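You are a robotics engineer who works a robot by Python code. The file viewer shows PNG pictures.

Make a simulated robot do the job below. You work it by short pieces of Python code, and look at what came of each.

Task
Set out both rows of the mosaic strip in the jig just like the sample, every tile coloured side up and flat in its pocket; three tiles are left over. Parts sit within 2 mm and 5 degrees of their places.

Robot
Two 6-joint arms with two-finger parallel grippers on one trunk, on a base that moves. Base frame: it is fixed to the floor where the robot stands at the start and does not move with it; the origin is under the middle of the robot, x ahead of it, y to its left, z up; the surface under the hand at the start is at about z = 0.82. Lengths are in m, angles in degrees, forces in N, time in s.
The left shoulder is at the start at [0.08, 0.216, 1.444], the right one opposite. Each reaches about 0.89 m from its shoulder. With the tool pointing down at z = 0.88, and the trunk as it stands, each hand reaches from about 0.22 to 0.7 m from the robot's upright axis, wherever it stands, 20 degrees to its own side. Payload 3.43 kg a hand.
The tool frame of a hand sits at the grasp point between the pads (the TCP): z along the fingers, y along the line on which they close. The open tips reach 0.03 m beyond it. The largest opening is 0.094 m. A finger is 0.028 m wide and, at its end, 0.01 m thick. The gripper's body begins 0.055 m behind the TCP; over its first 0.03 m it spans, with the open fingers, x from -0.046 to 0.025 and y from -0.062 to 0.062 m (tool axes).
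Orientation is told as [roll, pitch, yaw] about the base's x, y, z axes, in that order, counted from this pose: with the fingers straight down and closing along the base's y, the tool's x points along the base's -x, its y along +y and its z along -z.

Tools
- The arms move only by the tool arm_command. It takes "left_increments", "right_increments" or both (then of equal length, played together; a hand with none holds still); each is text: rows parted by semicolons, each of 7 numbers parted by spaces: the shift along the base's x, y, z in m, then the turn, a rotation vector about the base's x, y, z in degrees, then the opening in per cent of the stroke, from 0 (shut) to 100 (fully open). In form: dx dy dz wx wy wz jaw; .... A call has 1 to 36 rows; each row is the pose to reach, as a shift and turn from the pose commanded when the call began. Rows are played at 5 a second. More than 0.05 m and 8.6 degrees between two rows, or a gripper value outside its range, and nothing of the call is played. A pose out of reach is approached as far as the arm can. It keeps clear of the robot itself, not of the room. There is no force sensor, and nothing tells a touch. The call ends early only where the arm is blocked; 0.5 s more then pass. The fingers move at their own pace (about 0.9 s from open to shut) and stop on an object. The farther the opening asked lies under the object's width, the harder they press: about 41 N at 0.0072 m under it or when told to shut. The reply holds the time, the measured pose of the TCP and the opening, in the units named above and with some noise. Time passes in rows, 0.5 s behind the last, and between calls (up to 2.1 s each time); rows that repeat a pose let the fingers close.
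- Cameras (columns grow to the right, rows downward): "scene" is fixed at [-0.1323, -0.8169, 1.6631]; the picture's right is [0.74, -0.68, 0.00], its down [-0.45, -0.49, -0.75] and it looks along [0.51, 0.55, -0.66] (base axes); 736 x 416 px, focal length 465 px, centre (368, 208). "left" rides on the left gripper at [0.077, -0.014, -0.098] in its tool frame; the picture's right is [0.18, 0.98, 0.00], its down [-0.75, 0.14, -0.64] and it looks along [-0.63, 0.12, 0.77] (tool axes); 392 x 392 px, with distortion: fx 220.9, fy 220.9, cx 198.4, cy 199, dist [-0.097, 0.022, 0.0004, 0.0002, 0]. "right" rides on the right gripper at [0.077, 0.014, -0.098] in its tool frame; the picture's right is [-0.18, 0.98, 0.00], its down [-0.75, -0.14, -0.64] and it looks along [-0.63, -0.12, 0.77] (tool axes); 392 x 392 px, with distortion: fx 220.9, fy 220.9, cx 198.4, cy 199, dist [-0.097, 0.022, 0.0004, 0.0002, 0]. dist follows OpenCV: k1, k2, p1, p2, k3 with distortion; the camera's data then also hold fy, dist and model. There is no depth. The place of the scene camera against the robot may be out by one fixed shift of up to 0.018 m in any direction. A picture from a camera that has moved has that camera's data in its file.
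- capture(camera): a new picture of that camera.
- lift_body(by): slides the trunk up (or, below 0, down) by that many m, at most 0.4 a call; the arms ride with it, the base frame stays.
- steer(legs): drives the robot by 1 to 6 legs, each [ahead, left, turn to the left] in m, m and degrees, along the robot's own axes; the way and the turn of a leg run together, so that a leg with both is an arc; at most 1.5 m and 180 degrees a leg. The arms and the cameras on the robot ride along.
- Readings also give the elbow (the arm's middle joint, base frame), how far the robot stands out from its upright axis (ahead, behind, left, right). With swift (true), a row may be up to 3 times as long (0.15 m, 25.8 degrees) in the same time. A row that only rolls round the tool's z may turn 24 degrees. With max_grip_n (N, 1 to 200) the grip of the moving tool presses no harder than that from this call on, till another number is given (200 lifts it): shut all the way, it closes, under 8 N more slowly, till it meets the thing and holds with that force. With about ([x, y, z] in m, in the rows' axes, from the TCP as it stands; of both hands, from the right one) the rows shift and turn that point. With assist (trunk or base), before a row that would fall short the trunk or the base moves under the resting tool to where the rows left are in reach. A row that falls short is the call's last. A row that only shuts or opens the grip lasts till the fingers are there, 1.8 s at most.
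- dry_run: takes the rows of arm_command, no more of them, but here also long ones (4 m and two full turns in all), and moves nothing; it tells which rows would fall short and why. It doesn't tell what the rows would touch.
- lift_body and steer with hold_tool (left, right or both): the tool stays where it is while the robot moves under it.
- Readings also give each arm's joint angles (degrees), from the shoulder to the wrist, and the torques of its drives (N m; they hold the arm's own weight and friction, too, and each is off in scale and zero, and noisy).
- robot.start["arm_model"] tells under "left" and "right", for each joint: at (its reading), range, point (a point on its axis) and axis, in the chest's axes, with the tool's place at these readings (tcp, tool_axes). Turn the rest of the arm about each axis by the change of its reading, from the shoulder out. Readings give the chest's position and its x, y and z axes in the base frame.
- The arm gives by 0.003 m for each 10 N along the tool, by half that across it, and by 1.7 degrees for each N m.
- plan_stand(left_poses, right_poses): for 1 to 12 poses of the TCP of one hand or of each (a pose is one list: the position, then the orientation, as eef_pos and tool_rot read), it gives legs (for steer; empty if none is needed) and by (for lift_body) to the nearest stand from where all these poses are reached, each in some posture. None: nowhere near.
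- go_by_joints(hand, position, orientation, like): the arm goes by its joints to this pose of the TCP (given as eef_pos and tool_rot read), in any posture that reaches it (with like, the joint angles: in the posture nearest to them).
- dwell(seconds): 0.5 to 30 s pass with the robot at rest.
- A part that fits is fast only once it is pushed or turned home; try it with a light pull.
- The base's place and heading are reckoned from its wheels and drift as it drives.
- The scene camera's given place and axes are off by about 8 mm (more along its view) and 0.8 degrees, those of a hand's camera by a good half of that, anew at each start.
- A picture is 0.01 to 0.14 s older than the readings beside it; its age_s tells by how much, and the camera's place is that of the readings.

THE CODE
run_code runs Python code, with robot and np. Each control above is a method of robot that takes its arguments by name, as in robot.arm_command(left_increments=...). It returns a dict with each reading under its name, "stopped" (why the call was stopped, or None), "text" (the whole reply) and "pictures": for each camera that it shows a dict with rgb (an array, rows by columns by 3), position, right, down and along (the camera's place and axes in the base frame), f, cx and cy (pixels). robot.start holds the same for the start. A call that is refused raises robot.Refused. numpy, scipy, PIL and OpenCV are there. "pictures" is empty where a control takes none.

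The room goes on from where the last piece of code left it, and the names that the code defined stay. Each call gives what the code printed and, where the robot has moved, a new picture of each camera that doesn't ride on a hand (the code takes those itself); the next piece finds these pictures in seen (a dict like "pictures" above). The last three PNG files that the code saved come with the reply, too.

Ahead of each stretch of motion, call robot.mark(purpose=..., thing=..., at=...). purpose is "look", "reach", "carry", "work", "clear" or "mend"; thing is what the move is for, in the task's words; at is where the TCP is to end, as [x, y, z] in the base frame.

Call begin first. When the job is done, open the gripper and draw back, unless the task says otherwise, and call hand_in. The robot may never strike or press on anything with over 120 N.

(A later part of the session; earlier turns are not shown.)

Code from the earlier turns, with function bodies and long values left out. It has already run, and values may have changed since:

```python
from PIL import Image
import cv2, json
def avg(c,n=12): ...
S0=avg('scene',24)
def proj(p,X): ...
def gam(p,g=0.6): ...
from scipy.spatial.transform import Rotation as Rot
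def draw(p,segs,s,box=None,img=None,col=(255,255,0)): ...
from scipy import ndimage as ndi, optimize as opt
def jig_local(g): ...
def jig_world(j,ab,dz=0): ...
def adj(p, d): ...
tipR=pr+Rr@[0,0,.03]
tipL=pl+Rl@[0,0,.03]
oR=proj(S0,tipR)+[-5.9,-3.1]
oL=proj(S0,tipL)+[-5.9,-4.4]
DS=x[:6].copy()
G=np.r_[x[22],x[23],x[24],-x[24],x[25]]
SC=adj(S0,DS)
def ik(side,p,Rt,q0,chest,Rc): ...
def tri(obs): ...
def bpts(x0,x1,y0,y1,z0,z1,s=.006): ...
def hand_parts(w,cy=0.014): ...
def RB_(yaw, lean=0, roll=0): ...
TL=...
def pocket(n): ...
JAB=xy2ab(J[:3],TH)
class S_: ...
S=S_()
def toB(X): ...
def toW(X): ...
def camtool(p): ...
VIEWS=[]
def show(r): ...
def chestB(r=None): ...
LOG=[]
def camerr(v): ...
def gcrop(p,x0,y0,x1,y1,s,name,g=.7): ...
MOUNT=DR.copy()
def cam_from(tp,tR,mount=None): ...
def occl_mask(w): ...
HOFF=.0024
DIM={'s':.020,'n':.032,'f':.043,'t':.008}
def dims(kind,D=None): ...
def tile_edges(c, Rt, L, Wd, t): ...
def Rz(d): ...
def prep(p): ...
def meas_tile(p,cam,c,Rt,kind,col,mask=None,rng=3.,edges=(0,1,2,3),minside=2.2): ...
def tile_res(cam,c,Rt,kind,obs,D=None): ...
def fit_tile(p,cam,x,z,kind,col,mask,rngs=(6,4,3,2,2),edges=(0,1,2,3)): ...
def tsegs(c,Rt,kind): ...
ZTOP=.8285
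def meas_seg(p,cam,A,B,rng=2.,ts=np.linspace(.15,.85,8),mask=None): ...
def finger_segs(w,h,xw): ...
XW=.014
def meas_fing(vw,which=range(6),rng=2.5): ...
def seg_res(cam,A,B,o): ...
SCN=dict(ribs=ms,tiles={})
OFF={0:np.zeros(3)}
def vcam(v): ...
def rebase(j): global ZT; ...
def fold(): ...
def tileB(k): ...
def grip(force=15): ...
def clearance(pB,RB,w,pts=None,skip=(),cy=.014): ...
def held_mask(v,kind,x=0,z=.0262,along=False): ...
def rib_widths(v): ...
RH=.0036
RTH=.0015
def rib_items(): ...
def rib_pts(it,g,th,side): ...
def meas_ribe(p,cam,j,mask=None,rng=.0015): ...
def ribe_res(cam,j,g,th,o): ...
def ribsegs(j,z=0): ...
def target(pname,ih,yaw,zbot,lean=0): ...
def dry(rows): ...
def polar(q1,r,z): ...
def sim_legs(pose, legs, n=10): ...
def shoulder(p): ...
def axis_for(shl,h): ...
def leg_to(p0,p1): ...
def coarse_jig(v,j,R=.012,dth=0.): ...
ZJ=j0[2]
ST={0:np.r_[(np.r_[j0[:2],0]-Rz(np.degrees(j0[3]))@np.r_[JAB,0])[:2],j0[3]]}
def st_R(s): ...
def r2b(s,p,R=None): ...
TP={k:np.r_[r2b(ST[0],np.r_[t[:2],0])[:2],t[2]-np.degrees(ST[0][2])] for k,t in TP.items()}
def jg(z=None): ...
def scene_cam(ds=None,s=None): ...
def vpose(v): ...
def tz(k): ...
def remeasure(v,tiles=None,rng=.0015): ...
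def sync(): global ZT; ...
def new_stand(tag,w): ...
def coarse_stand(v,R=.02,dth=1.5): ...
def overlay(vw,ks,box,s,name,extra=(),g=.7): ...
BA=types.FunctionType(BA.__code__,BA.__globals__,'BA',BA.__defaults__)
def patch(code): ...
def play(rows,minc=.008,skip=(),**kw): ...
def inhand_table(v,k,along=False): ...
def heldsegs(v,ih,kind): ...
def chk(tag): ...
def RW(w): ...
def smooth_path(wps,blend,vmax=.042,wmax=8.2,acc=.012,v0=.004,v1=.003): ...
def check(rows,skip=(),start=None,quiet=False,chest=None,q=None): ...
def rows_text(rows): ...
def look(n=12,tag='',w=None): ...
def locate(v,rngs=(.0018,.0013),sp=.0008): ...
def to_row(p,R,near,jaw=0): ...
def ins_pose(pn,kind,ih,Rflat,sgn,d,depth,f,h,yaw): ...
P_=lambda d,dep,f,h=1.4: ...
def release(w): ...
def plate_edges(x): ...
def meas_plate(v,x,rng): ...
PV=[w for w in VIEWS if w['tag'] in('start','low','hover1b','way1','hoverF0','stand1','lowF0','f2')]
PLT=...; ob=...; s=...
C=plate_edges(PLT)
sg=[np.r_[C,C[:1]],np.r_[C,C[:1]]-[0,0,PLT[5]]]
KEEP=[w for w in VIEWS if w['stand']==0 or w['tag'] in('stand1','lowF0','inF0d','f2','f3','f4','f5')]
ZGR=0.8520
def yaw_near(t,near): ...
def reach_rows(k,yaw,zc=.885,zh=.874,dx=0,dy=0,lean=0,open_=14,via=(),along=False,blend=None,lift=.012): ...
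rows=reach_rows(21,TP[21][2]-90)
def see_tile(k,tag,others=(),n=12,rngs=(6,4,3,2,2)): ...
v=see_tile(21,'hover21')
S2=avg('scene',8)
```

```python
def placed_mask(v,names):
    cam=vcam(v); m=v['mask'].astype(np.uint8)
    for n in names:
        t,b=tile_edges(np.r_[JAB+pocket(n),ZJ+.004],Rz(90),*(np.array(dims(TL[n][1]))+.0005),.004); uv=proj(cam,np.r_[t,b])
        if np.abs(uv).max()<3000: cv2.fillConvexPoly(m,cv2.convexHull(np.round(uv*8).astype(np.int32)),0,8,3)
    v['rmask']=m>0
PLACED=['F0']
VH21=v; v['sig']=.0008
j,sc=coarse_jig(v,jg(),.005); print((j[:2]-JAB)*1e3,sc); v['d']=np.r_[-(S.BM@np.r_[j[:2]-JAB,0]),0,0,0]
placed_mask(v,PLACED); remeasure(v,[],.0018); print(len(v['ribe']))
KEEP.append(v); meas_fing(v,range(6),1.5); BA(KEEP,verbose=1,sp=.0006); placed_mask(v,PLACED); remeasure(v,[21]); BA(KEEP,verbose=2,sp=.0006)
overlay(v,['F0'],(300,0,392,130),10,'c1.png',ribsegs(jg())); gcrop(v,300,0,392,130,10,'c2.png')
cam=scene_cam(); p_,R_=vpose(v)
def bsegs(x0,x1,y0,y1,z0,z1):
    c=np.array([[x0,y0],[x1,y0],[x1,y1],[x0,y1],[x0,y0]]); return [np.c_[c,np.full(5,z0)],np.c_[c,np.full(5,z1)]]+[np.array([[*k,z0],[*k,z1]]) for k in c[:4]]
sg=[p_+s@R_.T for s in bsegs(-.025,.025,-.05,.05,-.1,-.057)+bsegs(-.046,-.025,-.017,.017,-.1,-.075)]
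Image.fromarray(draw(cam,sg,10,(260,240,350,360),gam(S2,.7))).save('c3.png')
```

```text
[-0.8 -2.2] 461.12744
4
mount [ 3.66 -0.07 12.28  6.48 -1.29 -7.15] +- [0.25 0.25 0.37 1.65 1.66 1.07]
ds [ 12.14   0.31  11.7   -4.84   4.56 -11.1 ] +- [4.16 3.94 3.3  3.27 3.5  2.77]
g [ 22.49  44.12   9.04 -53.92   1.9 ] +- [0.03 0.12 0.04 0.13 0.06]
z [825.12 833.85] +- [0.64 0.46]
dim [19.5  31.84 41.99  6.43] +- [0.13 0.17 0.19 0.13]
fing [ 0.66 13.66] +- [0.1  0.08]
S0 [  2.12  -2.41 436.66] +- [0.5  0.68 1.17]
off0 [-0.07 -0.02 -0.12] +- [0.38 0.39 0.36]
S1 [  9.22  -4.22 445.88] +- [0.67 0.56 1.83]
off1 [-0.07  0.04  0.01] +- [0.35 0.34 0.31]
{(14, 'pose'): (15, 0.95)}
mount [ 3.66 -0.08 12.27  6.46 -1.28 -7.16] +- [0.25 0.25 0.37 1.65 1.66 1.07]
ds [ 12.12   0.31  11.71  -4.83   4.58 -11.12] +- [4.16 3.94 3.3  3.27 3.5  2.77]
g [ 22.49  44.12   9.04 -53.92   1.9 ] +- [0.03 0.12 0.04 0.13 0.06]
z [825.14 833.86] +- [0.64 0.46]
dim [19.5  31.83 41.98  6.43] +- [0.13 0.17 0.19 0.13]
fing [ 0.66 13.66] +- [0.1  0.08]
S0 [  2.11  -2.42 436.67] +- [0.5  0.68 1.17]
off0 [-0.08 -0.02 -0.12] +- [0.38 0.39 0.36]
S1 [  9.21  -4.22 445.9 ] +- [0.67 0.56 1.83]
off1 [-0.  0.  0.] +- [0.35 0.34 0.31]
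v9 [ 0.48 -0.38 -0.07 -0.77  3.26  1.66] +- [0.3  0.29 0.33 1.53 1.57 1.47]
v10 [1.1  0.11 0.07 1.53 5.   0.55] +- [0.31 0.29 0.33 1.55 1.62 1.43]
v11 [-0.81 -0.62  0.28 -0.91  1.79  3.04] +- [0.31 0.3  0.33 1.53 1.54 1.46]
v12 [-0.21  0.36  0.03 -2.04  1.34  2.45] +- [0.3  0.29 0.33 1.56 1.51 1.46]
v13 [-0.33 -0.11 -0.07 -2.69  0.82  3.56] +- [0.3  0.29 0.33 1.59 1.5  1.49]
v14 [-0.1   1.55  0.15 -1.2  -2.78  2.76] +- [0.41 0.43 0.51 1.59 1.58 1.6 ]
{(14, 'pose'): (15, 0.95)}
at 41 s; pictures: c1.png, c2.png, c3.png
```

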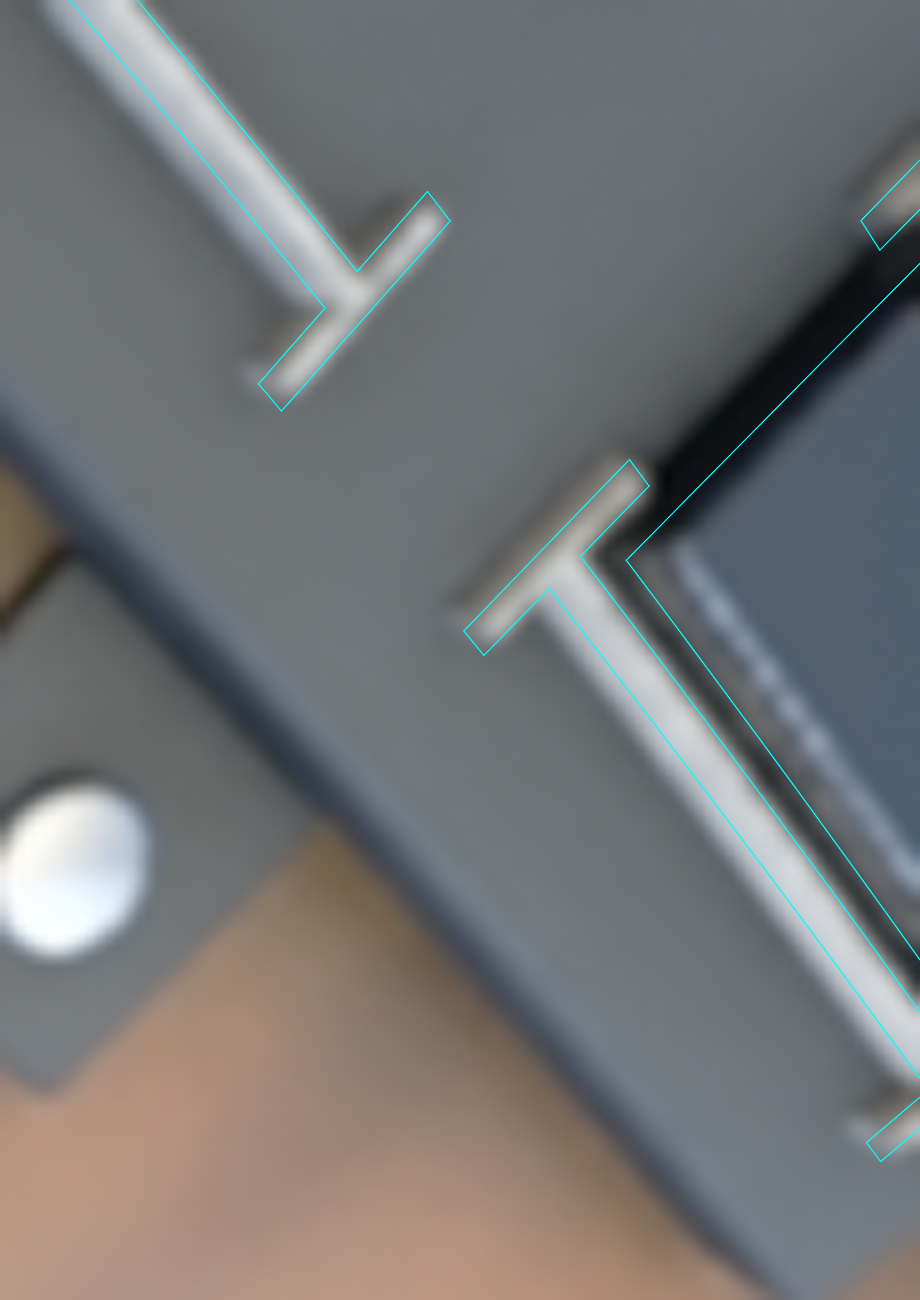

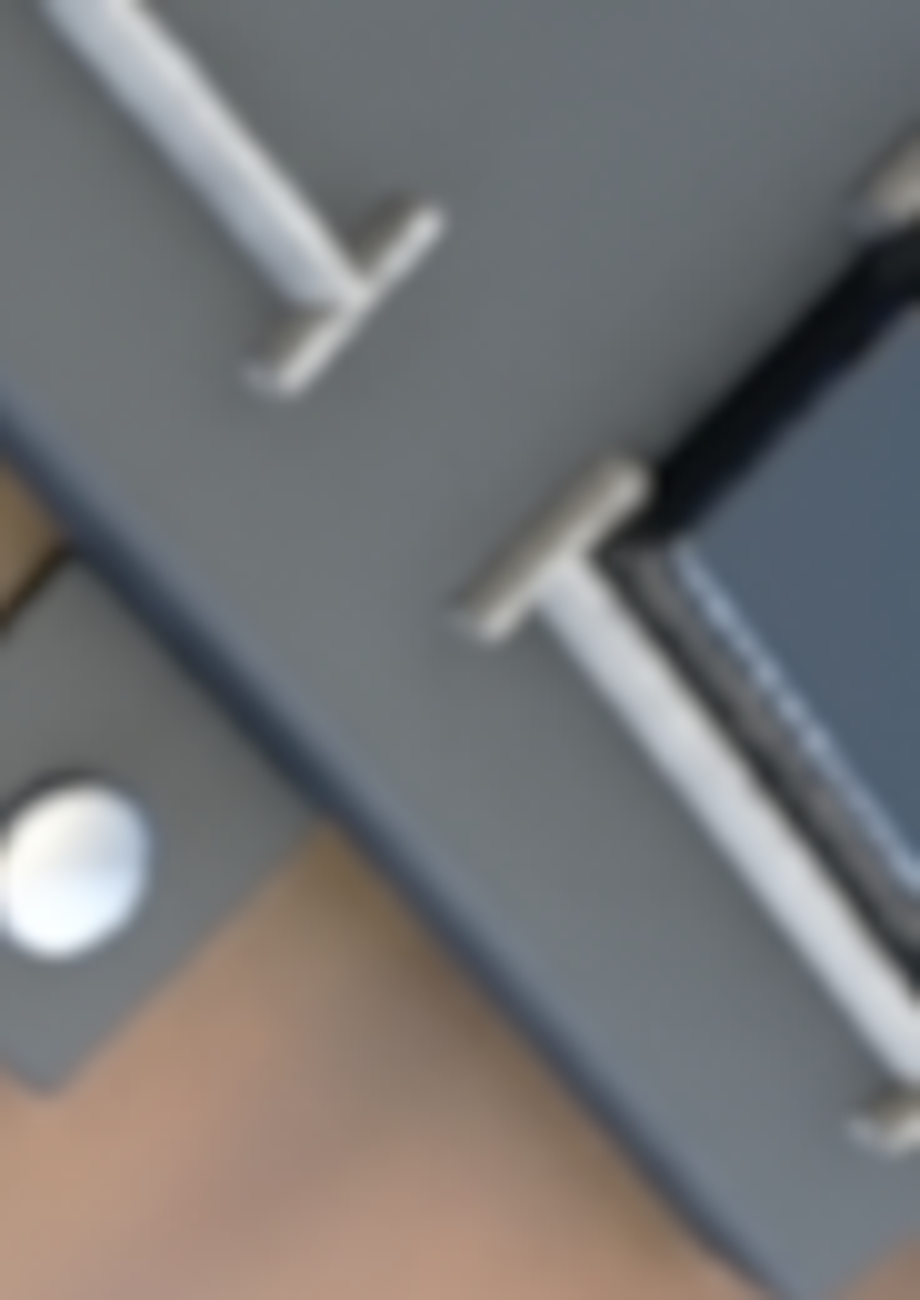

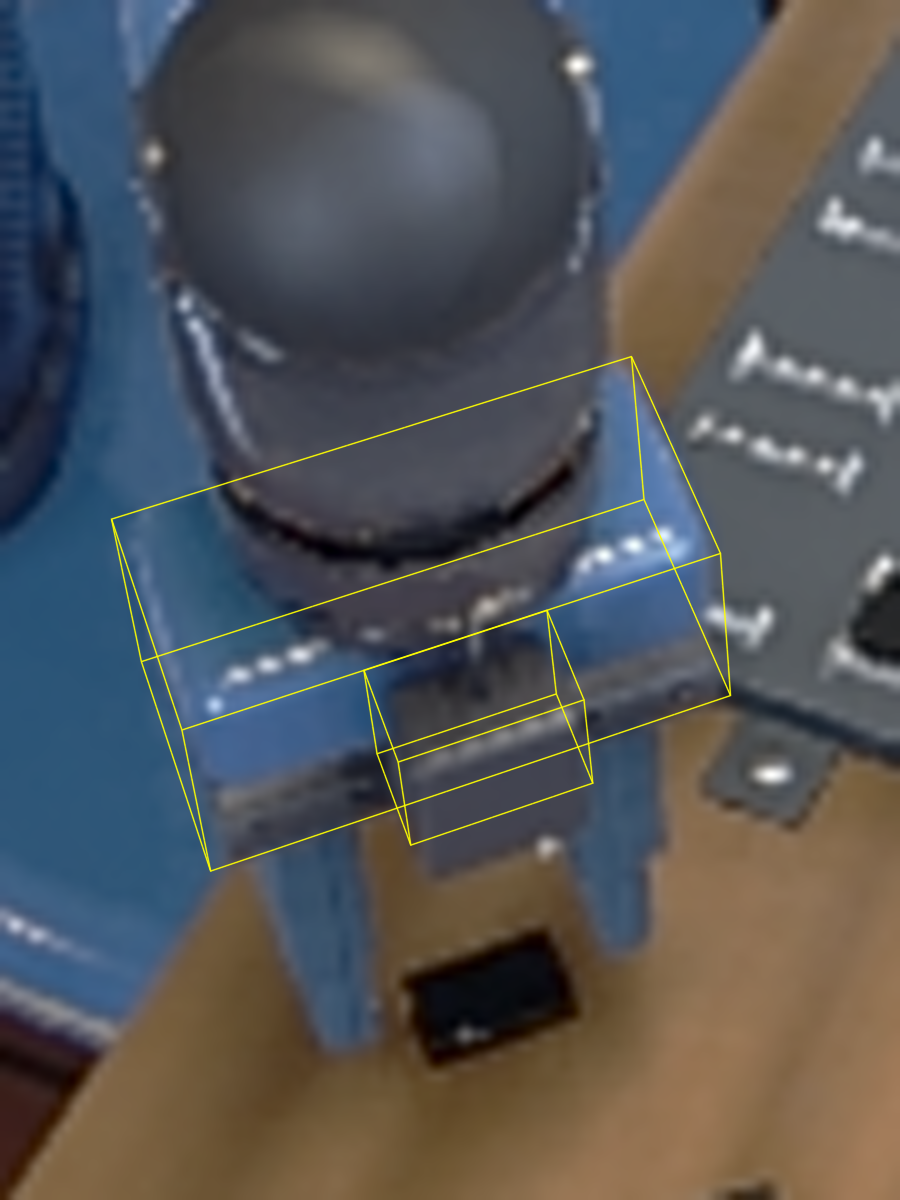

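```python
def zgr(): return ZJ+.0312-.0128
def grasp(k,yaw,dx=0,dy=0,along=False,open_=11,lean=0,force=18,skip=(),minc=.008,z=None):
    # dx: tile's offset along the tool's x in the hand
    L,Wd=dims(TL[k][1]); w=(Wd if along else L)*1e3+open_; c=S.cmd; z=z or zgr()
    R=RB_(yaw,lean); p=np.r_[TP[k][:2],z-.03]-RB_(yaw)@[dx,dy,0]-R@[0,0,.03]
    rows=smooth_path([c,np.r_[p[:2],p[2]+.011,yaw,lean,w,0],np.r_[p,yaw,lean,w,0]],.008,acc=.007,v1=.002)
    play(rows,skip=('jig',)+tuple(skip),minc=minc); grip(force); S.held=S.r['right_opening']*1e3
    v=look(16,'grip%d'%k); ih=inhand_table(v,k,along); print('  in hand',(ih[0]*1e3).round(2),ih[2]); return v,ih
yw=yaw_near(TP[21][2]-90,S.cmd[3])
v,IH=grasp(21,yw); overlay(v,[],(110,110,280,230),7,'c1.png',heldsegs(v,IH,'Sn'))
c=S.cmd
robot.mark(purpose='carry',thing='small black tile to near row pocket 9',at=list(toW([*(JAB+pocket('N8')),.865])))
rows=smooth_path([c,np.r_[c[:2],.886,c[3]-3,0,0,0],[.085,-.378,.886,-165,0,0]],[(.02,.04)],v1=.008)
play(rows,skip=('jig',))
v=look(24,'way2'); held_mask(v,'Sn',IH[0][0],IH[0][2]); placed_mask(v,PLACED); locate(v,(.0025,.0018,.0013),.001); VW2=v
overlay(v,['F0'],(100,40,392,250),5,'c2.png',ribsegs(jg())+heldsegs(v,IH,'Sn')); gcrop(v,230,80,370,200,10,'c3.png')
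```

```text
3 rows ik 0.0000 q [  76.   11.   89. -104.   -8.] [  76.   12.   92. -100.   -8.] [('board1', 119, 'finger', 1)]
  t 42.0 err [-0.1  0.6 -1.9] open 0.0431 chest z 1.3838 tq [-0.2, 13.0, 0.44, 8.41]
  grip t 43.3 stop None open 0.0313 err [ 0.   0.5 -1.7]
  in hand [ 0.    0.   27.12] (np.float64(-0.0), 18, np.float64(1.18), [1.19, -1.16])
7 rows ik 0.0001 q [  68.    1.   90. -109.   -8.] [  76.   12.  108. -101.   31.] [('board1', 119, 'finger', 6)]
  t 45.2 err [1.1 0.6 0.6] open 0.0313 chest z 1.3838 tq [0.39, 9.28, 0.45, 7.85]
  located: n 42 rms 0.71 off mm [1.58 0.72 0.06] sd [0.12 0.15 0.29] deg [-0.21 -0.28 -0.03]
at 45 s; pictures: scene, c1.png, c2.png, c3.png
```

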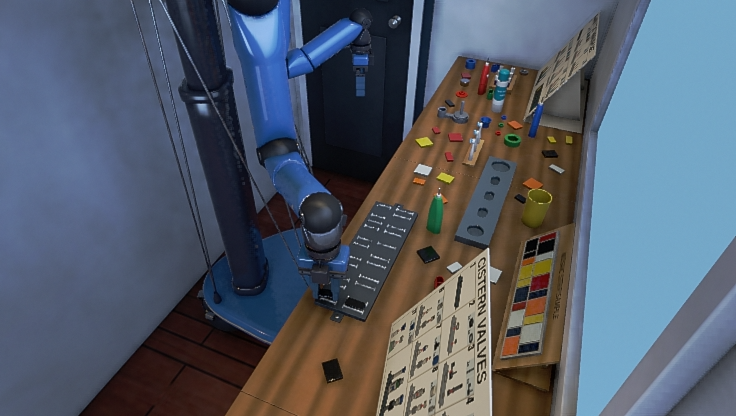

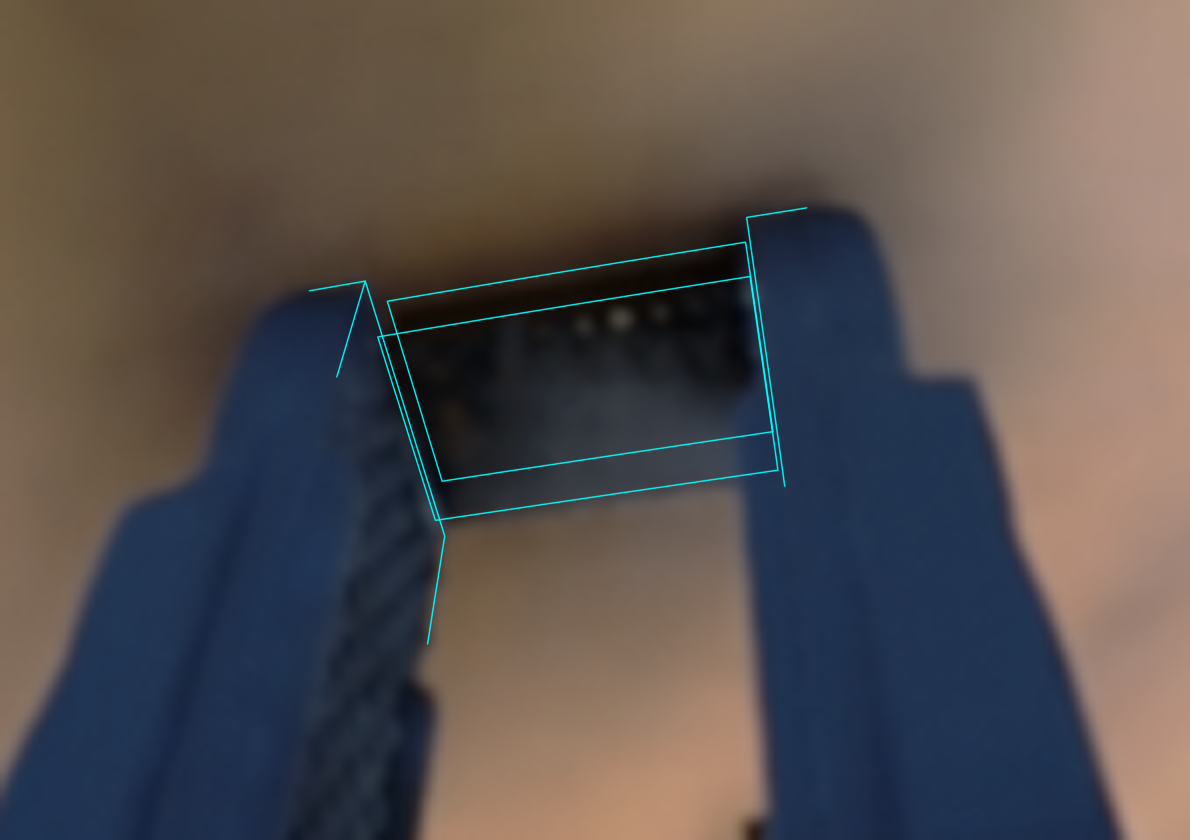

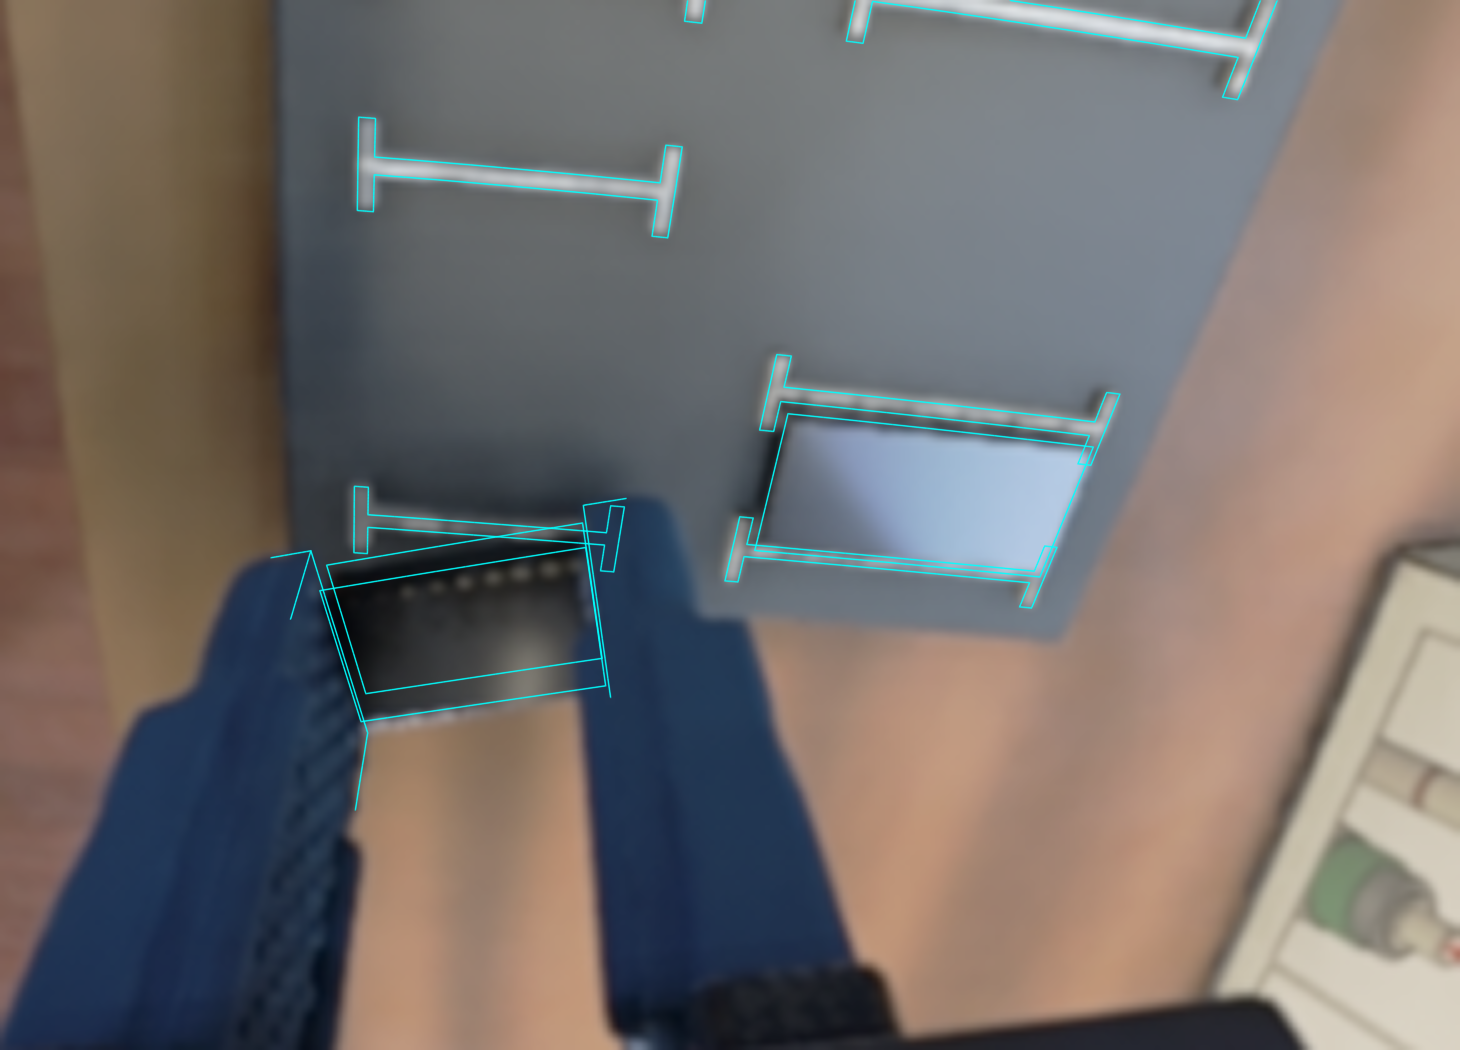

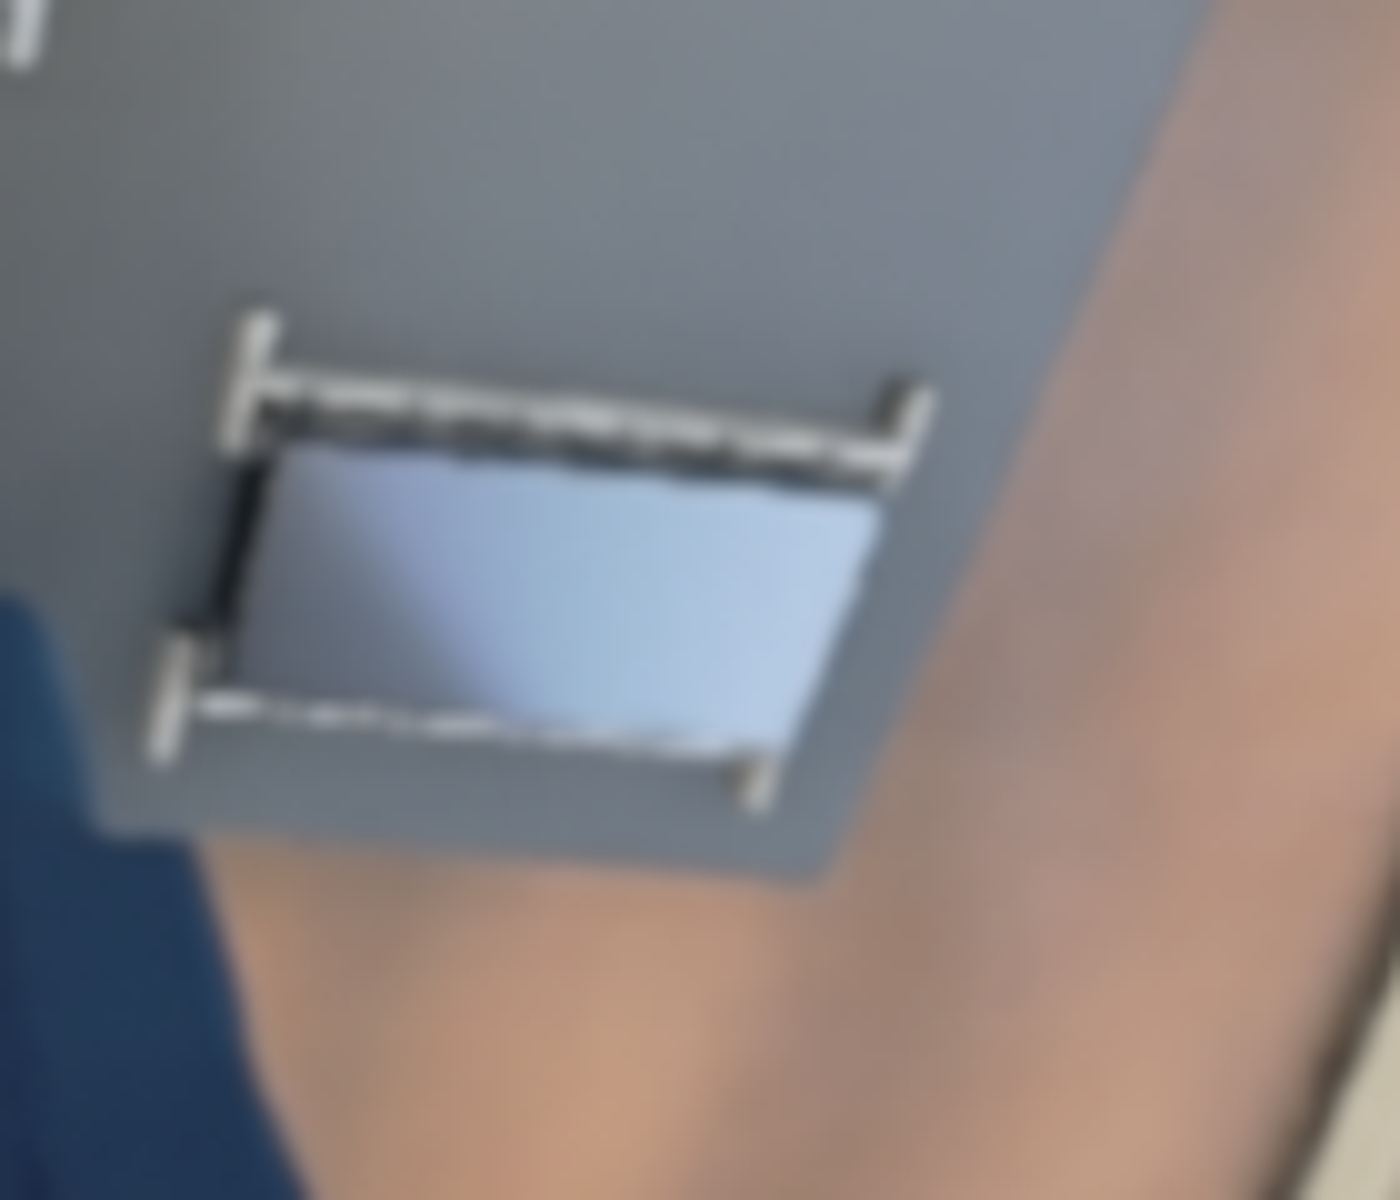

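```python
def gn(f,x,scale,fs=1.5,it=6,damp=1e-6):
    x=np.array(x,float); scale=np.broadcast_to(scale,x.shape).astype(float)
    for i in range(it):
        r=f(x); Jm=np.stack([(f(x+np.eye(len(x))[k]*scale[k]*1e-3)-r)/1e-3 for k in range(len(x))],1)
        w=1/(1+(r/fs)**2) if i else 1/np.sqrt(1+(r/fs/2)**2); A=Jm.T@(Jm*w[:,None])+damp*np.eye(len(x)); x=x-np.linalg.solve(A,Jm.T@(w*r))*scale
    return x,f(x),np.sqrt(np.diag(np.linalg.inv(A)))*scale
def inhand_table(v,k,along=False):
    p_,R_=vpose(v); cam=vcam(v); col,kind=TL[k][:2]
    ya=np.degrees(np.arctan2(R_[1,1],R_[0,1]))+(90 if along else 0)
    yh=np.r_[R_[:2,1],0]; xh=np.array([yh[1],-yh[0],0]); tip=p_+R_@[0,0,.028]; o=np.r_[tip[:2],ZTOP]
    x=np.array([(np.r_[TP[k][:2],ZTOP]-o)@xh,0.]); ed=(1,3) if along else (0,2)
    for rng in(4,3,2,2):
        obs=meas_tile(v,cam,o+x[0]*xh,Rz(ya+x[1]),kind,col,v['mask'],rng,ed)
        x,r,sd=gn(lambda y:tile_res(cam,o+y[0]*xh,Rz(ya+y[1]),kind,obs),x,[1e-3,1],1.)
    c=R_.T@(o+x[0]*xh-p_); c[1]=0
    return c,R_.T@Rz(ya+x[1]),(round(float(x[1]),2),len(obs),round(float(np.sqrt(np.mean(r**2))),2),[round(float(r[(obs[:,0]==e)&(obs[:,1]==l)].mean()),2) for e in ed for l in(0,1) if ((obs[:,0]==e)&(obs[:,1]==l)).any()])
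FZ=.03
def finger_segs(w,h,xw,fz=None):
    y=w/2+h; z=FZ if fz is None else fz
    return [(np.array(a),np.array(b)) for a,b in [([xw,-y,z],[-xw,-y,z]),([xw,y,z],[-xw,y,z]),([-xw,-y,z],[-xw,-y,z-.016]),([xw,-y,z],[xw,-y-.005,z]),([xw,y,z],[xw,y+.005,z]),([xw,-y,z],[xw,-y,z-.016])]]
def BA(views,verbose=1,sp=.0006):
    global MOUNT,DS,SC,G,ZTOP,HOFF,XW,RTH,ZJ,FZ
    names=[];vals=[]
    def add(n,v): names.append((n,len(np.atleast_1d(v)))); vals.append(np.atleast_1d(v).astype(float))
    add('mount',MOUNT); add('ds',DS); add('g',[G[0],G[1],G[2],G[4],RTH]); add('z',[ZTOP,ZJ]); add('dim',[DIM[k] for k in 'snft']); add('fing',[HOFF,XW,FZ])
    stands=sorted({v['stand'] for v in views}|{0})
    for s in stands: add('S%d'%s,ST[s]); add('off%d'%s,OFF[s])
    tk=sorted({k for v in views for k in v.get('tiles',{})},key=str)
    for k in tk: add('T%s'%k,TP[k]*[1,1,np.pi/180])
    for i,v in enumerate(views): add('v%d'%i,v.get('d',np.zeros(6)))
    sl={};o=0
    for n,l in names: sl[n]=slice(o,o+l); o+=l
    def unpack(x):
        g_=x[sl['g']]; return np.array([g_[0],g_[1],g_[2],-g_[2],g_[3]]),g_[4],dict(zip('snft',x[sl['dim']])),x[sl['z']],x[sl['mount']]
    def fv(x,i):
        v=views[i]; g,th,D,z,m=unpack(x); r={}
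        d=x[sl['v%d'%i]]; p=v['cp']+x[sl['off%d'%v['stand']]]+d[:3]; R=Rot.from_rotvec(d[3:]).as_matrix()@v['cR']; cam=cam_from(*r2b(x[sl['S%d'%v['stand']]],p,R),m)
        r[i,'pose']=np.r_[d[:3]/v.get('sig',sp),d[3:]/np.radians(.2),(p-v['tp'])/.001,(p-v['r']['right_eef_pos'])/.001,Rot.from_matrix(R@v['tR'].T).as_rotvec()/np.radians(.1)]
        if v.get('touch'): r[i,'touch']=np.array([p[2]-.03-z[1]])/.0004
        if len(v.get('ribe',())): r[i,'rib']=ribe_res(cam,jg(z[1]),g,th,v['ribe'])/.6
        for k,obs in v.get('tiles',{}).items():
            t=x[sl['T%s'%k]]; r[i,k]=tile_res(cam,np.r_[t[:2],z[0] if not isinstance(k,str) else z[1]-RH+D['t']],Rz(np.degrees(t[2])),TL[k][1],obs,D)/(1.2 if TL[k][0]=='black' else .7)
        if v.get('fing'):
            c0=cam_from(np.zeros(3),np.eye(3),m); sg=finger_segs(v['w'],*x[sl['fing']]); r[i,'f']=np.concatenate([seg_res(c0,*sg[j],ob) for j,ob in v['fing'].items()])/1.2
        return r
    def fg(x):
        g,th,D,z,m=unpack(x); r={}; ds=x[sl['ds']]; Sw=adj(S0,ds); Sc=scene_cam(ds,x[sl['S0']])
        r['s','rib']=(proj(Sc,jig_world(jg(z[1]),jig_local(g),-.001))-np.array(list(SCN['ribs'].values()))).ravel()/.6
        r['s','tip']=np.r_[proj(Sw,tipR)-oR,proj(Sw,tipL)-oL]/1.
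        for k,obs in SCN['tiles'].items():
            if k in tk: t=x[sl['T%s'%k]]; r['s',k]=tile_res(Sc,np.r_[t[:2],z[0]],Rz(np.degrees(t[2])),TL[k][1],obs,D)/1.2
        r['prior']=np.r_[ds[:3]/[.008,.008,.012],ds[3:]/np.radians(.6),m[:3]/[.004,.004,.01],m[3:]/np.radians(.4),(x[sl['fing']]-[.001,.0138,.03])/[.003,.0005,.002],(D['t']-.0065)/.002,(D['n']-.032)/.005,(th-.0015)/.001]
        return r
    cat=lambda r:np.concatenate(list(r.values()))
    x=np.concatenate(vals)
    for it in range(3):
        A=np.eye(len(x))*1e2; bb=np.zeros(len(x))
        for i in list(range(len(views)))+[-1]:
            ff=(lambda y:cat(fg(y))) if i<0 else (lambda y:cat(fv(y,i)))
            use=['mount','ds','g','z','dim','fing','S0']+['T%s'%k for k in tk if k in SCN['tiles']] if i<0 else ['mount','g','z','dim','fing','S%d'%views[i]['stand'],'off%d'%views[i]['stand'],'v%d'%i]+['T%s'%k for k in views[i]['tiles']]
            cols=np.concatenate([np.arange(sl[n].start,sl[n].stop) for n in use]); r0=ff(x); B=np.zeros((len(r0),len(cols)))
            for ci,c in enumerate(cols): y=x.copy(); y[c]+=1e-6; B[:,ci]=(ff(y)-r0)/1e-6
            w=1/(1+(r0/2.5)**2); A[np.ix_(cols,cols)]+=B.T@(B*w[:,None]); bb[cols]+=B.T@(w*r0)
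        x=x-np.linalg.solve(A,bb)
    sd=np.sqrt(np.diag(np.linalg.inv(A)))
    G,RTH,D,(ZTOP,ZJ),MOUNT=unpack(x); MOUNT=MOUNT.copy(); DIM.update(D); DS=x[sl['ds']].copy(); HOFF,XW,FZ=x[sl['fing']]
    for s in stands: ST[s]=x[sl['S%d'%s]].copy(); OFF[s]=x[sl['off%d'%s]].copy()
    SC=scene_cam()
    for k in tk: TP[k]=x[sl['T%s'%k]]*[1,1,180/np.pi]
    for i,v in enumerate(views): v['d']=x[sl['v%d'%i]].copy()
    if verbose:
        print(' '.join('%s %s'%(n,(x[sl[n]]*1e3).round(2)) for n,l in names if n[0]!='T' and n[0]!='v' and n not in('ds','S0','off0')))
        if verbose>1:
            for v in views[-3*verbose:]: print('   ',v['tag'],(st_R(ST[v['stand']]).T@v['d'][:3]*1e3).round(2),np.degrees(v['d'][3:]).round(2))
        rr={}
        for i in range(len(views)): rr.update(fv(x,i))
        rr.update(fg(x)); print({k:(len(r),round(float(np.sqrt(np.mean(r**2))),2)) for k,r in rr.items() if len(r) and np.sqrt(np.mean(r**2))>.9})
    sync()
for w in VIEWS:
    if w['tag'] in('inF0b','inF0f'): w['touch']=True; w['sig']=np.array([.0008,.0008,.005]); KEEP.append(w)
VG21=[w for w in VIEWS if w['tag']=='grip21'][0]; remeasure(VG21,[],.0025); print(len(VG21['ribe']))
KEEP+=[VW2]; BA(KEEP,0); remeasure(VW2); remeasure(VH21); BA(KEEP,verbose=4)
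locate(VG21,(.0025,.0015)); IH=inhand_table(VG21,21); print(IH[0]*1e3,IH[2],'protrusion',IH[0][2]+DIM['t']-.03)
overlay(VG21,[],(110,0,392,230),5,'c1.png',heldsegs(VG21,IH,'Sn')+ribsegs(jg()))
```

```text
4
mount [ 3.82  0.07 11.38  5.45 -2.39 -7.65] g [ 22.48  43.99   9.03 -53.93   1.82] z [826.05 834.92] dim [19.5  31.8  42.    6.42] fing [ 0.84 13.75 29.67] S1 [  8.88  -4.48 446.19] off1 [0.   0.   0.01]
    hoverF0 [ 0.02  0.36 -0.12] [ 0.   -0.03  0.04]
    stand1 [ 0.45  0.11 -0.09] [-0.02  0.18 -0.  ]
    lowF0 [-0.45 -0.13 -0.25] [0.02 0.22 0.07]
    inF0d [ 0.12 -0.56 -0.08] [-0.05  0.18  0.1 ]
    f2 [ 0.83 -0.38  0.13] [0.08 0.27 0.02]
    f3 [-1.09 -0.21  0.22] [-0.06  0.1   0.17]
    f4 [-0.17  0.38  0.02] [-0.12  0.07  0.14]
    f5 [-0.47  0.02 -0.09] [-0.15  0.04  0.2 ]
    hover21 [-0.09  1.11  0.08] [-0.07 -0.14  0.16]
    inF0b [0.35 0.03 1.23] [0.01 0.2  0.12]
    inF0f [ 0.04 -0.59  1.31] [0.01 0.19 0.13]
    way2 [0.67 0.59 0.07] [-0.08 -0.34 -0.01]
{}
  located: n 4 rms 0.19 off mm [-93.84  -5.05 -34.13] sd [0.42 0.3  0.71] deg [-0.02 -0.06 31.13]
[-0.23675  0.      25.81247] (-0.24, 18, 0.14, [-0.01, -0.02]) protrusion 0.002236849071983571
at 45 s; pictures: c1.png
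```

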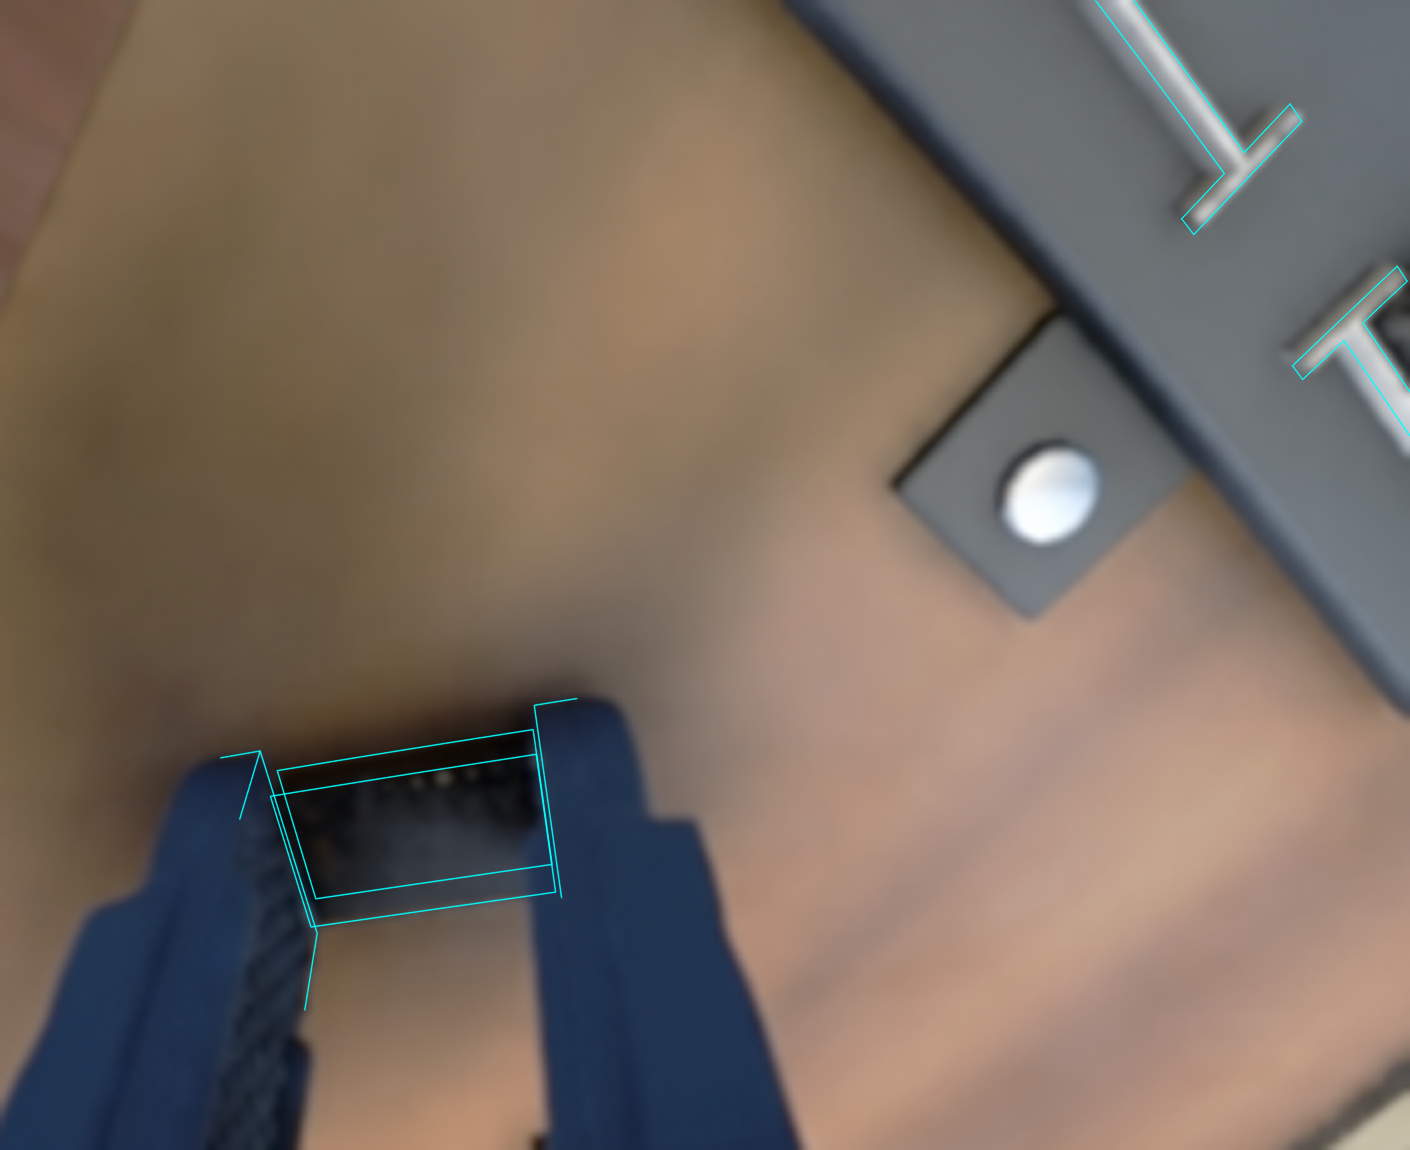

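```python
def fix_tilt():
    vs=[w for w in VIEWS if w['stand']==S.stand and not w['tag'].startswith('stand')]
    rv=np.mean([Rot.from_matrix(w['cR'].T@w['tR']).as_rotvec() for w in vs],0); dR=Rot.from_rotvec(rv).as_matrix(); print('tool-frame offset deg',np.degrees(rv).round(2))
    for w in VIEWS:
        if w['stand']==S.stand:
            if 'd' in w: w['d'][3:]=Rot.from_matrix(Rot.from_rotvec(w['d'][3:]).as_matrix()@w['cR']@(w['cR']@dR).T).as_rotvec()
            w['cR']=w['cR']@dR
    S.cmd=to_row(S.cmd[:3],RW(S.cmd)@dR,S.cmd[3],S.cmd[5])
fix_tilt()
def zgr(): return ZTOP+.027
def locate(v,rngs=(.002,.0014),sp=.0008,quiet=False):
    for rg in rngs:
        remeasure(v,None,rg)
        def f(d):
            p=v['cp']+d[:3]; R=Rot.from_rotvec(d[3:]).as_matrix()@v['cR']; cam=cam_from(*r2b(ST[v['stand']],p,R))
            r=[d[:3]/(sp*np.array([1,1,1.]) if np.ndim(sp)==0 else np.array(sp)),d[3:]/np.radians(.25),Rot.from_matrix(R@v['tR'].T).as_rotvec()/np.radians(.1)]
            if len(v['ribe']): r.append(ribe_res(cam,jg(),G,RTH,v['ribe'])/.5)
            for k,obs in v['tiles'].items():
                if len(obs): r.append(tile_res(cam,np.r_[TP[k][:2],tz(k)],Rz(TP[k][2]),TL[k][1],obs)/1.2)
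            return np.concatenate(r)
        v['d'],r,sd=gn(f,v.get('d',np.zeros(6)),1e-3,2.)
    p,R=vpose(v); e=S.BM.T@v['d'][:3]; ey=np.degrees(S.BM.T@v['d'][3:])
    if not quiet: print('  located: n',len(v['ribe']),'rms %.2f'%np.sqrt(np.mean(r[9:]**2)) if len(r)>9 else '','off mm',(e*1e3).round(2),'sd',(sd[:3]*1e3).round(2),'deg',ey.round(2))
    return e,ey
class Job: pass
def setup_job(k,pn,ih,yaw,sgn,lean=0):
    j=Job(); j.k=k; j.pn=pn; j.ih=ih; j.yaw=yaw; j.sgn=sgn; j.kind=TL[k][1]; j.R=RB_(yaw,lean); j.corr=np.zeros(3)
    j.P=ih[0][2]+DIM['t']-.03 if lean==0 else .003
    j.pose=lambda d,dep,f: ins_pose(pn,j.kind,ih,j.R,sgn,d/1e3,dep/1e3,f,j.h/1e3,yaw)+np.r_[j.corr,0,0,0,0]
    j.h=2.0; j.dep=min(1.25,j.P*1e3-1.1); return j
def carry_rows(j,zc=.886,via=(),blend=None):
    c=S.cmd; tg=j.pose(-1,-7,1); d=tg[:2]-c[:2]; n=np.linalg.norm(d); u=d/n; wps=[c]
    if via: wps+=[np.r_[x,np.zeros(7-len(x))] for x in via]
    elif c[2]<zc-.01: wps.append(np.r_[c[:2],zc,c[3]+np.clip(tg[3]-c[3],-3,3),c[4],0,0])
    d=tg[:2]-wps[-1][:2]; u=d/np.linalg.norm(d)
    wps+=[np.r_[tg[:2]-u*.012,zc,tg[3:]],tg]
    return smooth_path(wps,blend or [(.02,.04)]*(len(wps)-3)+[(.04,.014)])
def jig_look(j,tag,n=16,sp=.0008):
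    v=look(n,tag); held_mask(v,j.kind,j.ih[0][0],j.ih[0][2],getattr(j,'along',False)); placed_mask(v,PLACED); e,ey=locate(v,sp=sp); return v,e
def tile_off(v,j):
    p,R=vpose(v); c=p+R@j.ih[0]; return np.r_[c[:2]-JAB-pocket(j.pn),c[2]-DIM['t']-ZJ]*1e3
def insert(j,final=None):
    D=j.dep; fin=min(j.P*1e3,3.8)+.2 if final is None else final
    rows=[j.pose(-1,-3.5,1),j.pose(-1,-.6,1),j.pose(-.9,D,1),j.pose(.1,D,1),j.pose(1,D,1),j.pose(1,D+.1,.55),j.pose(.9,D+.3,.15),j.pose(.4,(D+fin)/2+.1,0),j.pose(0,fin,0)]
    play(rows,skip=('jig',),minc=.005)
    v,e=jig_look(j,'in'+j.pn,sp=[.0012,.0012,.003]); o=tile_off(v,j); print('  tile rel pocket (a,b, underside vs rib top) mm',o.round(2),'aimed depth %.1f'%fin); return v,o
JB=setup_job(21,'N8',IH,-180,(1,1))
rows=carry_rows(JB); play(rows,skip=('jig',))
v,e=jig_look(JB,'hoverN8'); overlay(v,[],(40,0,392,270),4,'c1.png',ribsegs(jg())+heldsegs(v,IH,'Sn'))
```

```text
tool-frame offset deg [-0.06  0.18 -0.14]
10 rows ik 0.0000 q [   9.  -17.  109. -109.   32.] [  67.    0.  125. -104.  103.] [('green', 82, 'body', 9), ('greenpin', 95, 'body', 9), ('board1', 102, 'finger', 3)]
  t 46.8 err [-124.6    2.6   10.9] open 0.0313 chest z 1.3838 tq [0.07, 5.05, 0.1, 7.27]
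clock: 46.8
left_eef_pos: [0.8832, 0.3076, 0.9121]
left_tool_rot: [0.0, 0.0, -40.6]
left_opening: 0.094
left_joint angles: [29.9, -15.2, 0.0, 128.9, 0.0, -113.7, -29.9]
left_joint torques: [0.36, 3.82, 0.31, 7.52, 0.01, -0.04, -0.01]
left_elbow: [0.5826, 0.3662, 1.0243]
right_eef_pos: [0.3952, -0.2363, 0.8868]
right_tool_rot: [2.0, -3.2, -148.2]
right_opening: 0.0313
right_joint angles: [39.9, -14.9, 0.0, 123.8, -2.2, -105.7, 67.0]
right_joint torques: [0.07, 5.05, 0.1, 7.27, -0.02, -0.03, -0.12]
right_elbow: [0.3529, 0.0835, 1.0236]
right hand out of reach, approached as far as the arm can: row 6 (row 6: the arm would meet the robot's body; short by 0.025 m and 1.0 degrees)
right joints allow a turn about the tool's z of: [100.0, -240.0]
trunk travel left (down, up): [-0.715, 0.125]
robot x, y, heading: [0.4394, 0.2452, -40.8]
stands out: [0.347, 0.388, 0.4, 0.438]
chest position: [0.44, 0.2432, 1.3838]
chest axes: [[0.7589, -0.6512, -0.0001], [0.6512, 0.7589, 0.0003], [-0.0001, -0.0003, 1.0]]
Traceback (most recent call last):
  File "code57", line 49, in <module>
    rows=carry_rows(JB); play(rows,skip=('jig',))
                         ~~~~^^^^^^^^^^^^^^^^^^^^
  File "code34", line 10, in play
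    if r['stopped'] or 'out of reach' in r['text']: print(r['text']); raise RuntimeError('stopped')
                                                                      ^^^^^^^^^^^^^^^^^^^^^^^^^^^^^
RuntimeError: stopped
at 47 s; pictures: scene
```

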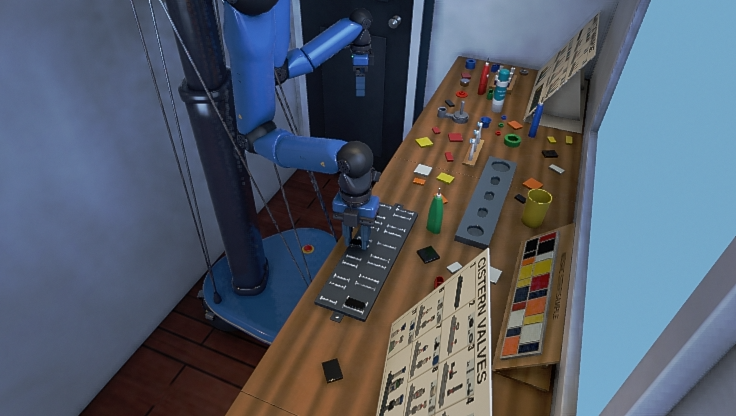

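```python
def q2lim(q1): return np.interp(q1,[0,15,30,40],[-45,-30,-18.5,-12.5])
_check=check
def check(rows,skip=(),start=None,quiet=False,chest=None,q=None):
    ch,Rc=chest or chestB(); q=np.array(S.r['right_joint angles'] if q is None else q,float); worst={}; emax=0; Q=[]
    prev=S.cmd if start is None else start
    for i,w in enumerate(rows):
        for u in (0.5*(prev+w),w):
            R=RW(u); q,e,pts=ik('right',u[:3],R,q,ch,Rc); emax=max(emax,e); Q.append(q)
            for c,n,k in clearance(u[:3],R,max(u[5],20)/1e3,pts,skip)[:4]:
                if n not in worst or c<worst[n][0]: worst[n]=(c,k,i)
        prev=w
    Q=np.array(Q); ws=sorted(worst.items(),key=lambda t:t[1][0])[:3]
    S.marg=dict(body=round(float((Q[1:,1]-q2lim(Q[1:,0])).min()),1),wrist=round(float(115+Q[:,5].min()),1),elbow=round(float(Q[:,3].min()-12),1),roll=round(float(172-np.abs(Q[:,6]).max())),yaw=round(float(107-np.abs(Q[:,0]).max()),1))
    if not quiet: print(len(rows),'rows ik %.4f'%emax,S.marg,[(n,round(c[0]*1e3),c[1],c[2]) for n,c in ws])
    return emax,ws[0][1][0],q
def play(rows,minc=.008,skip=(),minm=.5,**kw):
    rows=np.array([np.r_[w,np.zeros(7-len(w))] for w in rows]); e,c,_=check(rows,skip)
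    assert e<.002 and c>minc and min(S.marg.values())>minm,('unsafe',e,c,S.marg)
    txt=rows_text(rows); d=robot.dry_run(right_increments=txt)['text']
    assert d.startswith('every row'),d
    r=robot.arm_command(right_increments=txt,**kw); S.r=r; S.cmd=rows[-1].copy()
    LOG.append((S.cmd.copy(),{k:v for k,v in r.items() if k not in('pictures',)}))
    print('  t',r['clock'],'err',((toB(r['right_eef_pos'])-S.cmd[:3])*1e3).round(1),'open',r['right_opening'],'chest z',r['chest position'][2],'tq',r['right_joint torques'][:4])
    if r['stopped'] or 'out of reach' in r['text']: print(r['text']); raise RuntimeError('stopped')
    return r
def resync(tag,w,kind=None,ih=None):
    p=robot.capture(camera='right')['pictures']['right']; tp,tR=camtool(p)
    S.cmd=to_row(0.5*(toB(tp)+toB(S.r['right_eef_pos'])),S.BM.T@tR,S.cmd[3],S.cmd[5])
    v=look(16,tag,w)
    if kind: held_mask(v,kind,ih[0][0],ih[0][2])
    placed_mask(v,PLACED); e,ey=locate(v,(.0025,.002,.0014),.0015); S.cmd[:3]+=e; v['cp']=toW(S.cmd[:3]); v['d'][:3]=0; return v
v=resync('short',.0313,'Sn',IH); print(S.cmd)
rows=carry_rows(JB,via=[[.29,-.397,.886,-178,3,0,1]],blend=[(.03,.03),(.03,.014)]); play(rows,skip=('jig',),minm=-1.5)
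v,e=jig_look(JB,'hoverN8'); overlay(v,[],(40,0,392,270),4,'c1.png',ribsegs(jg())+heldsegs(v,IH,'Sn'))
```

```text
located: n 39 rms 0.35 off mm [ 0.18 -1.08  0.86] sd [0.13 0.13 0.25] deg [-0.02 -0.01 -0.05]
[   0.24847   -0.37696    0.88686 -173.88561    3.17912    0.        -2.05126]
7 rows ik 0.0000 {'body': -0.6, 'wrist': 6.4, 'elbow': 109.5, 'roll': 69, 'yaw': 67.9} [('green', 79, 'body', 4), ('greenpin', 92, 'body', 4), ('board1', 141, 'back', 0)]
  t 48.5 err [0.2 0.6 1.5] open 0.0313 chest z 1.3838 tq [0.01, 4.7, 0.56, 7.74]
  located: n 44 rms 0.56 off mm [-1.39 -0.8   0.56] sd [0.1  0.12 0.19] deg [-0.25 -0.07 -0.08]
at 49 s; pictures: scene, c1.png
```

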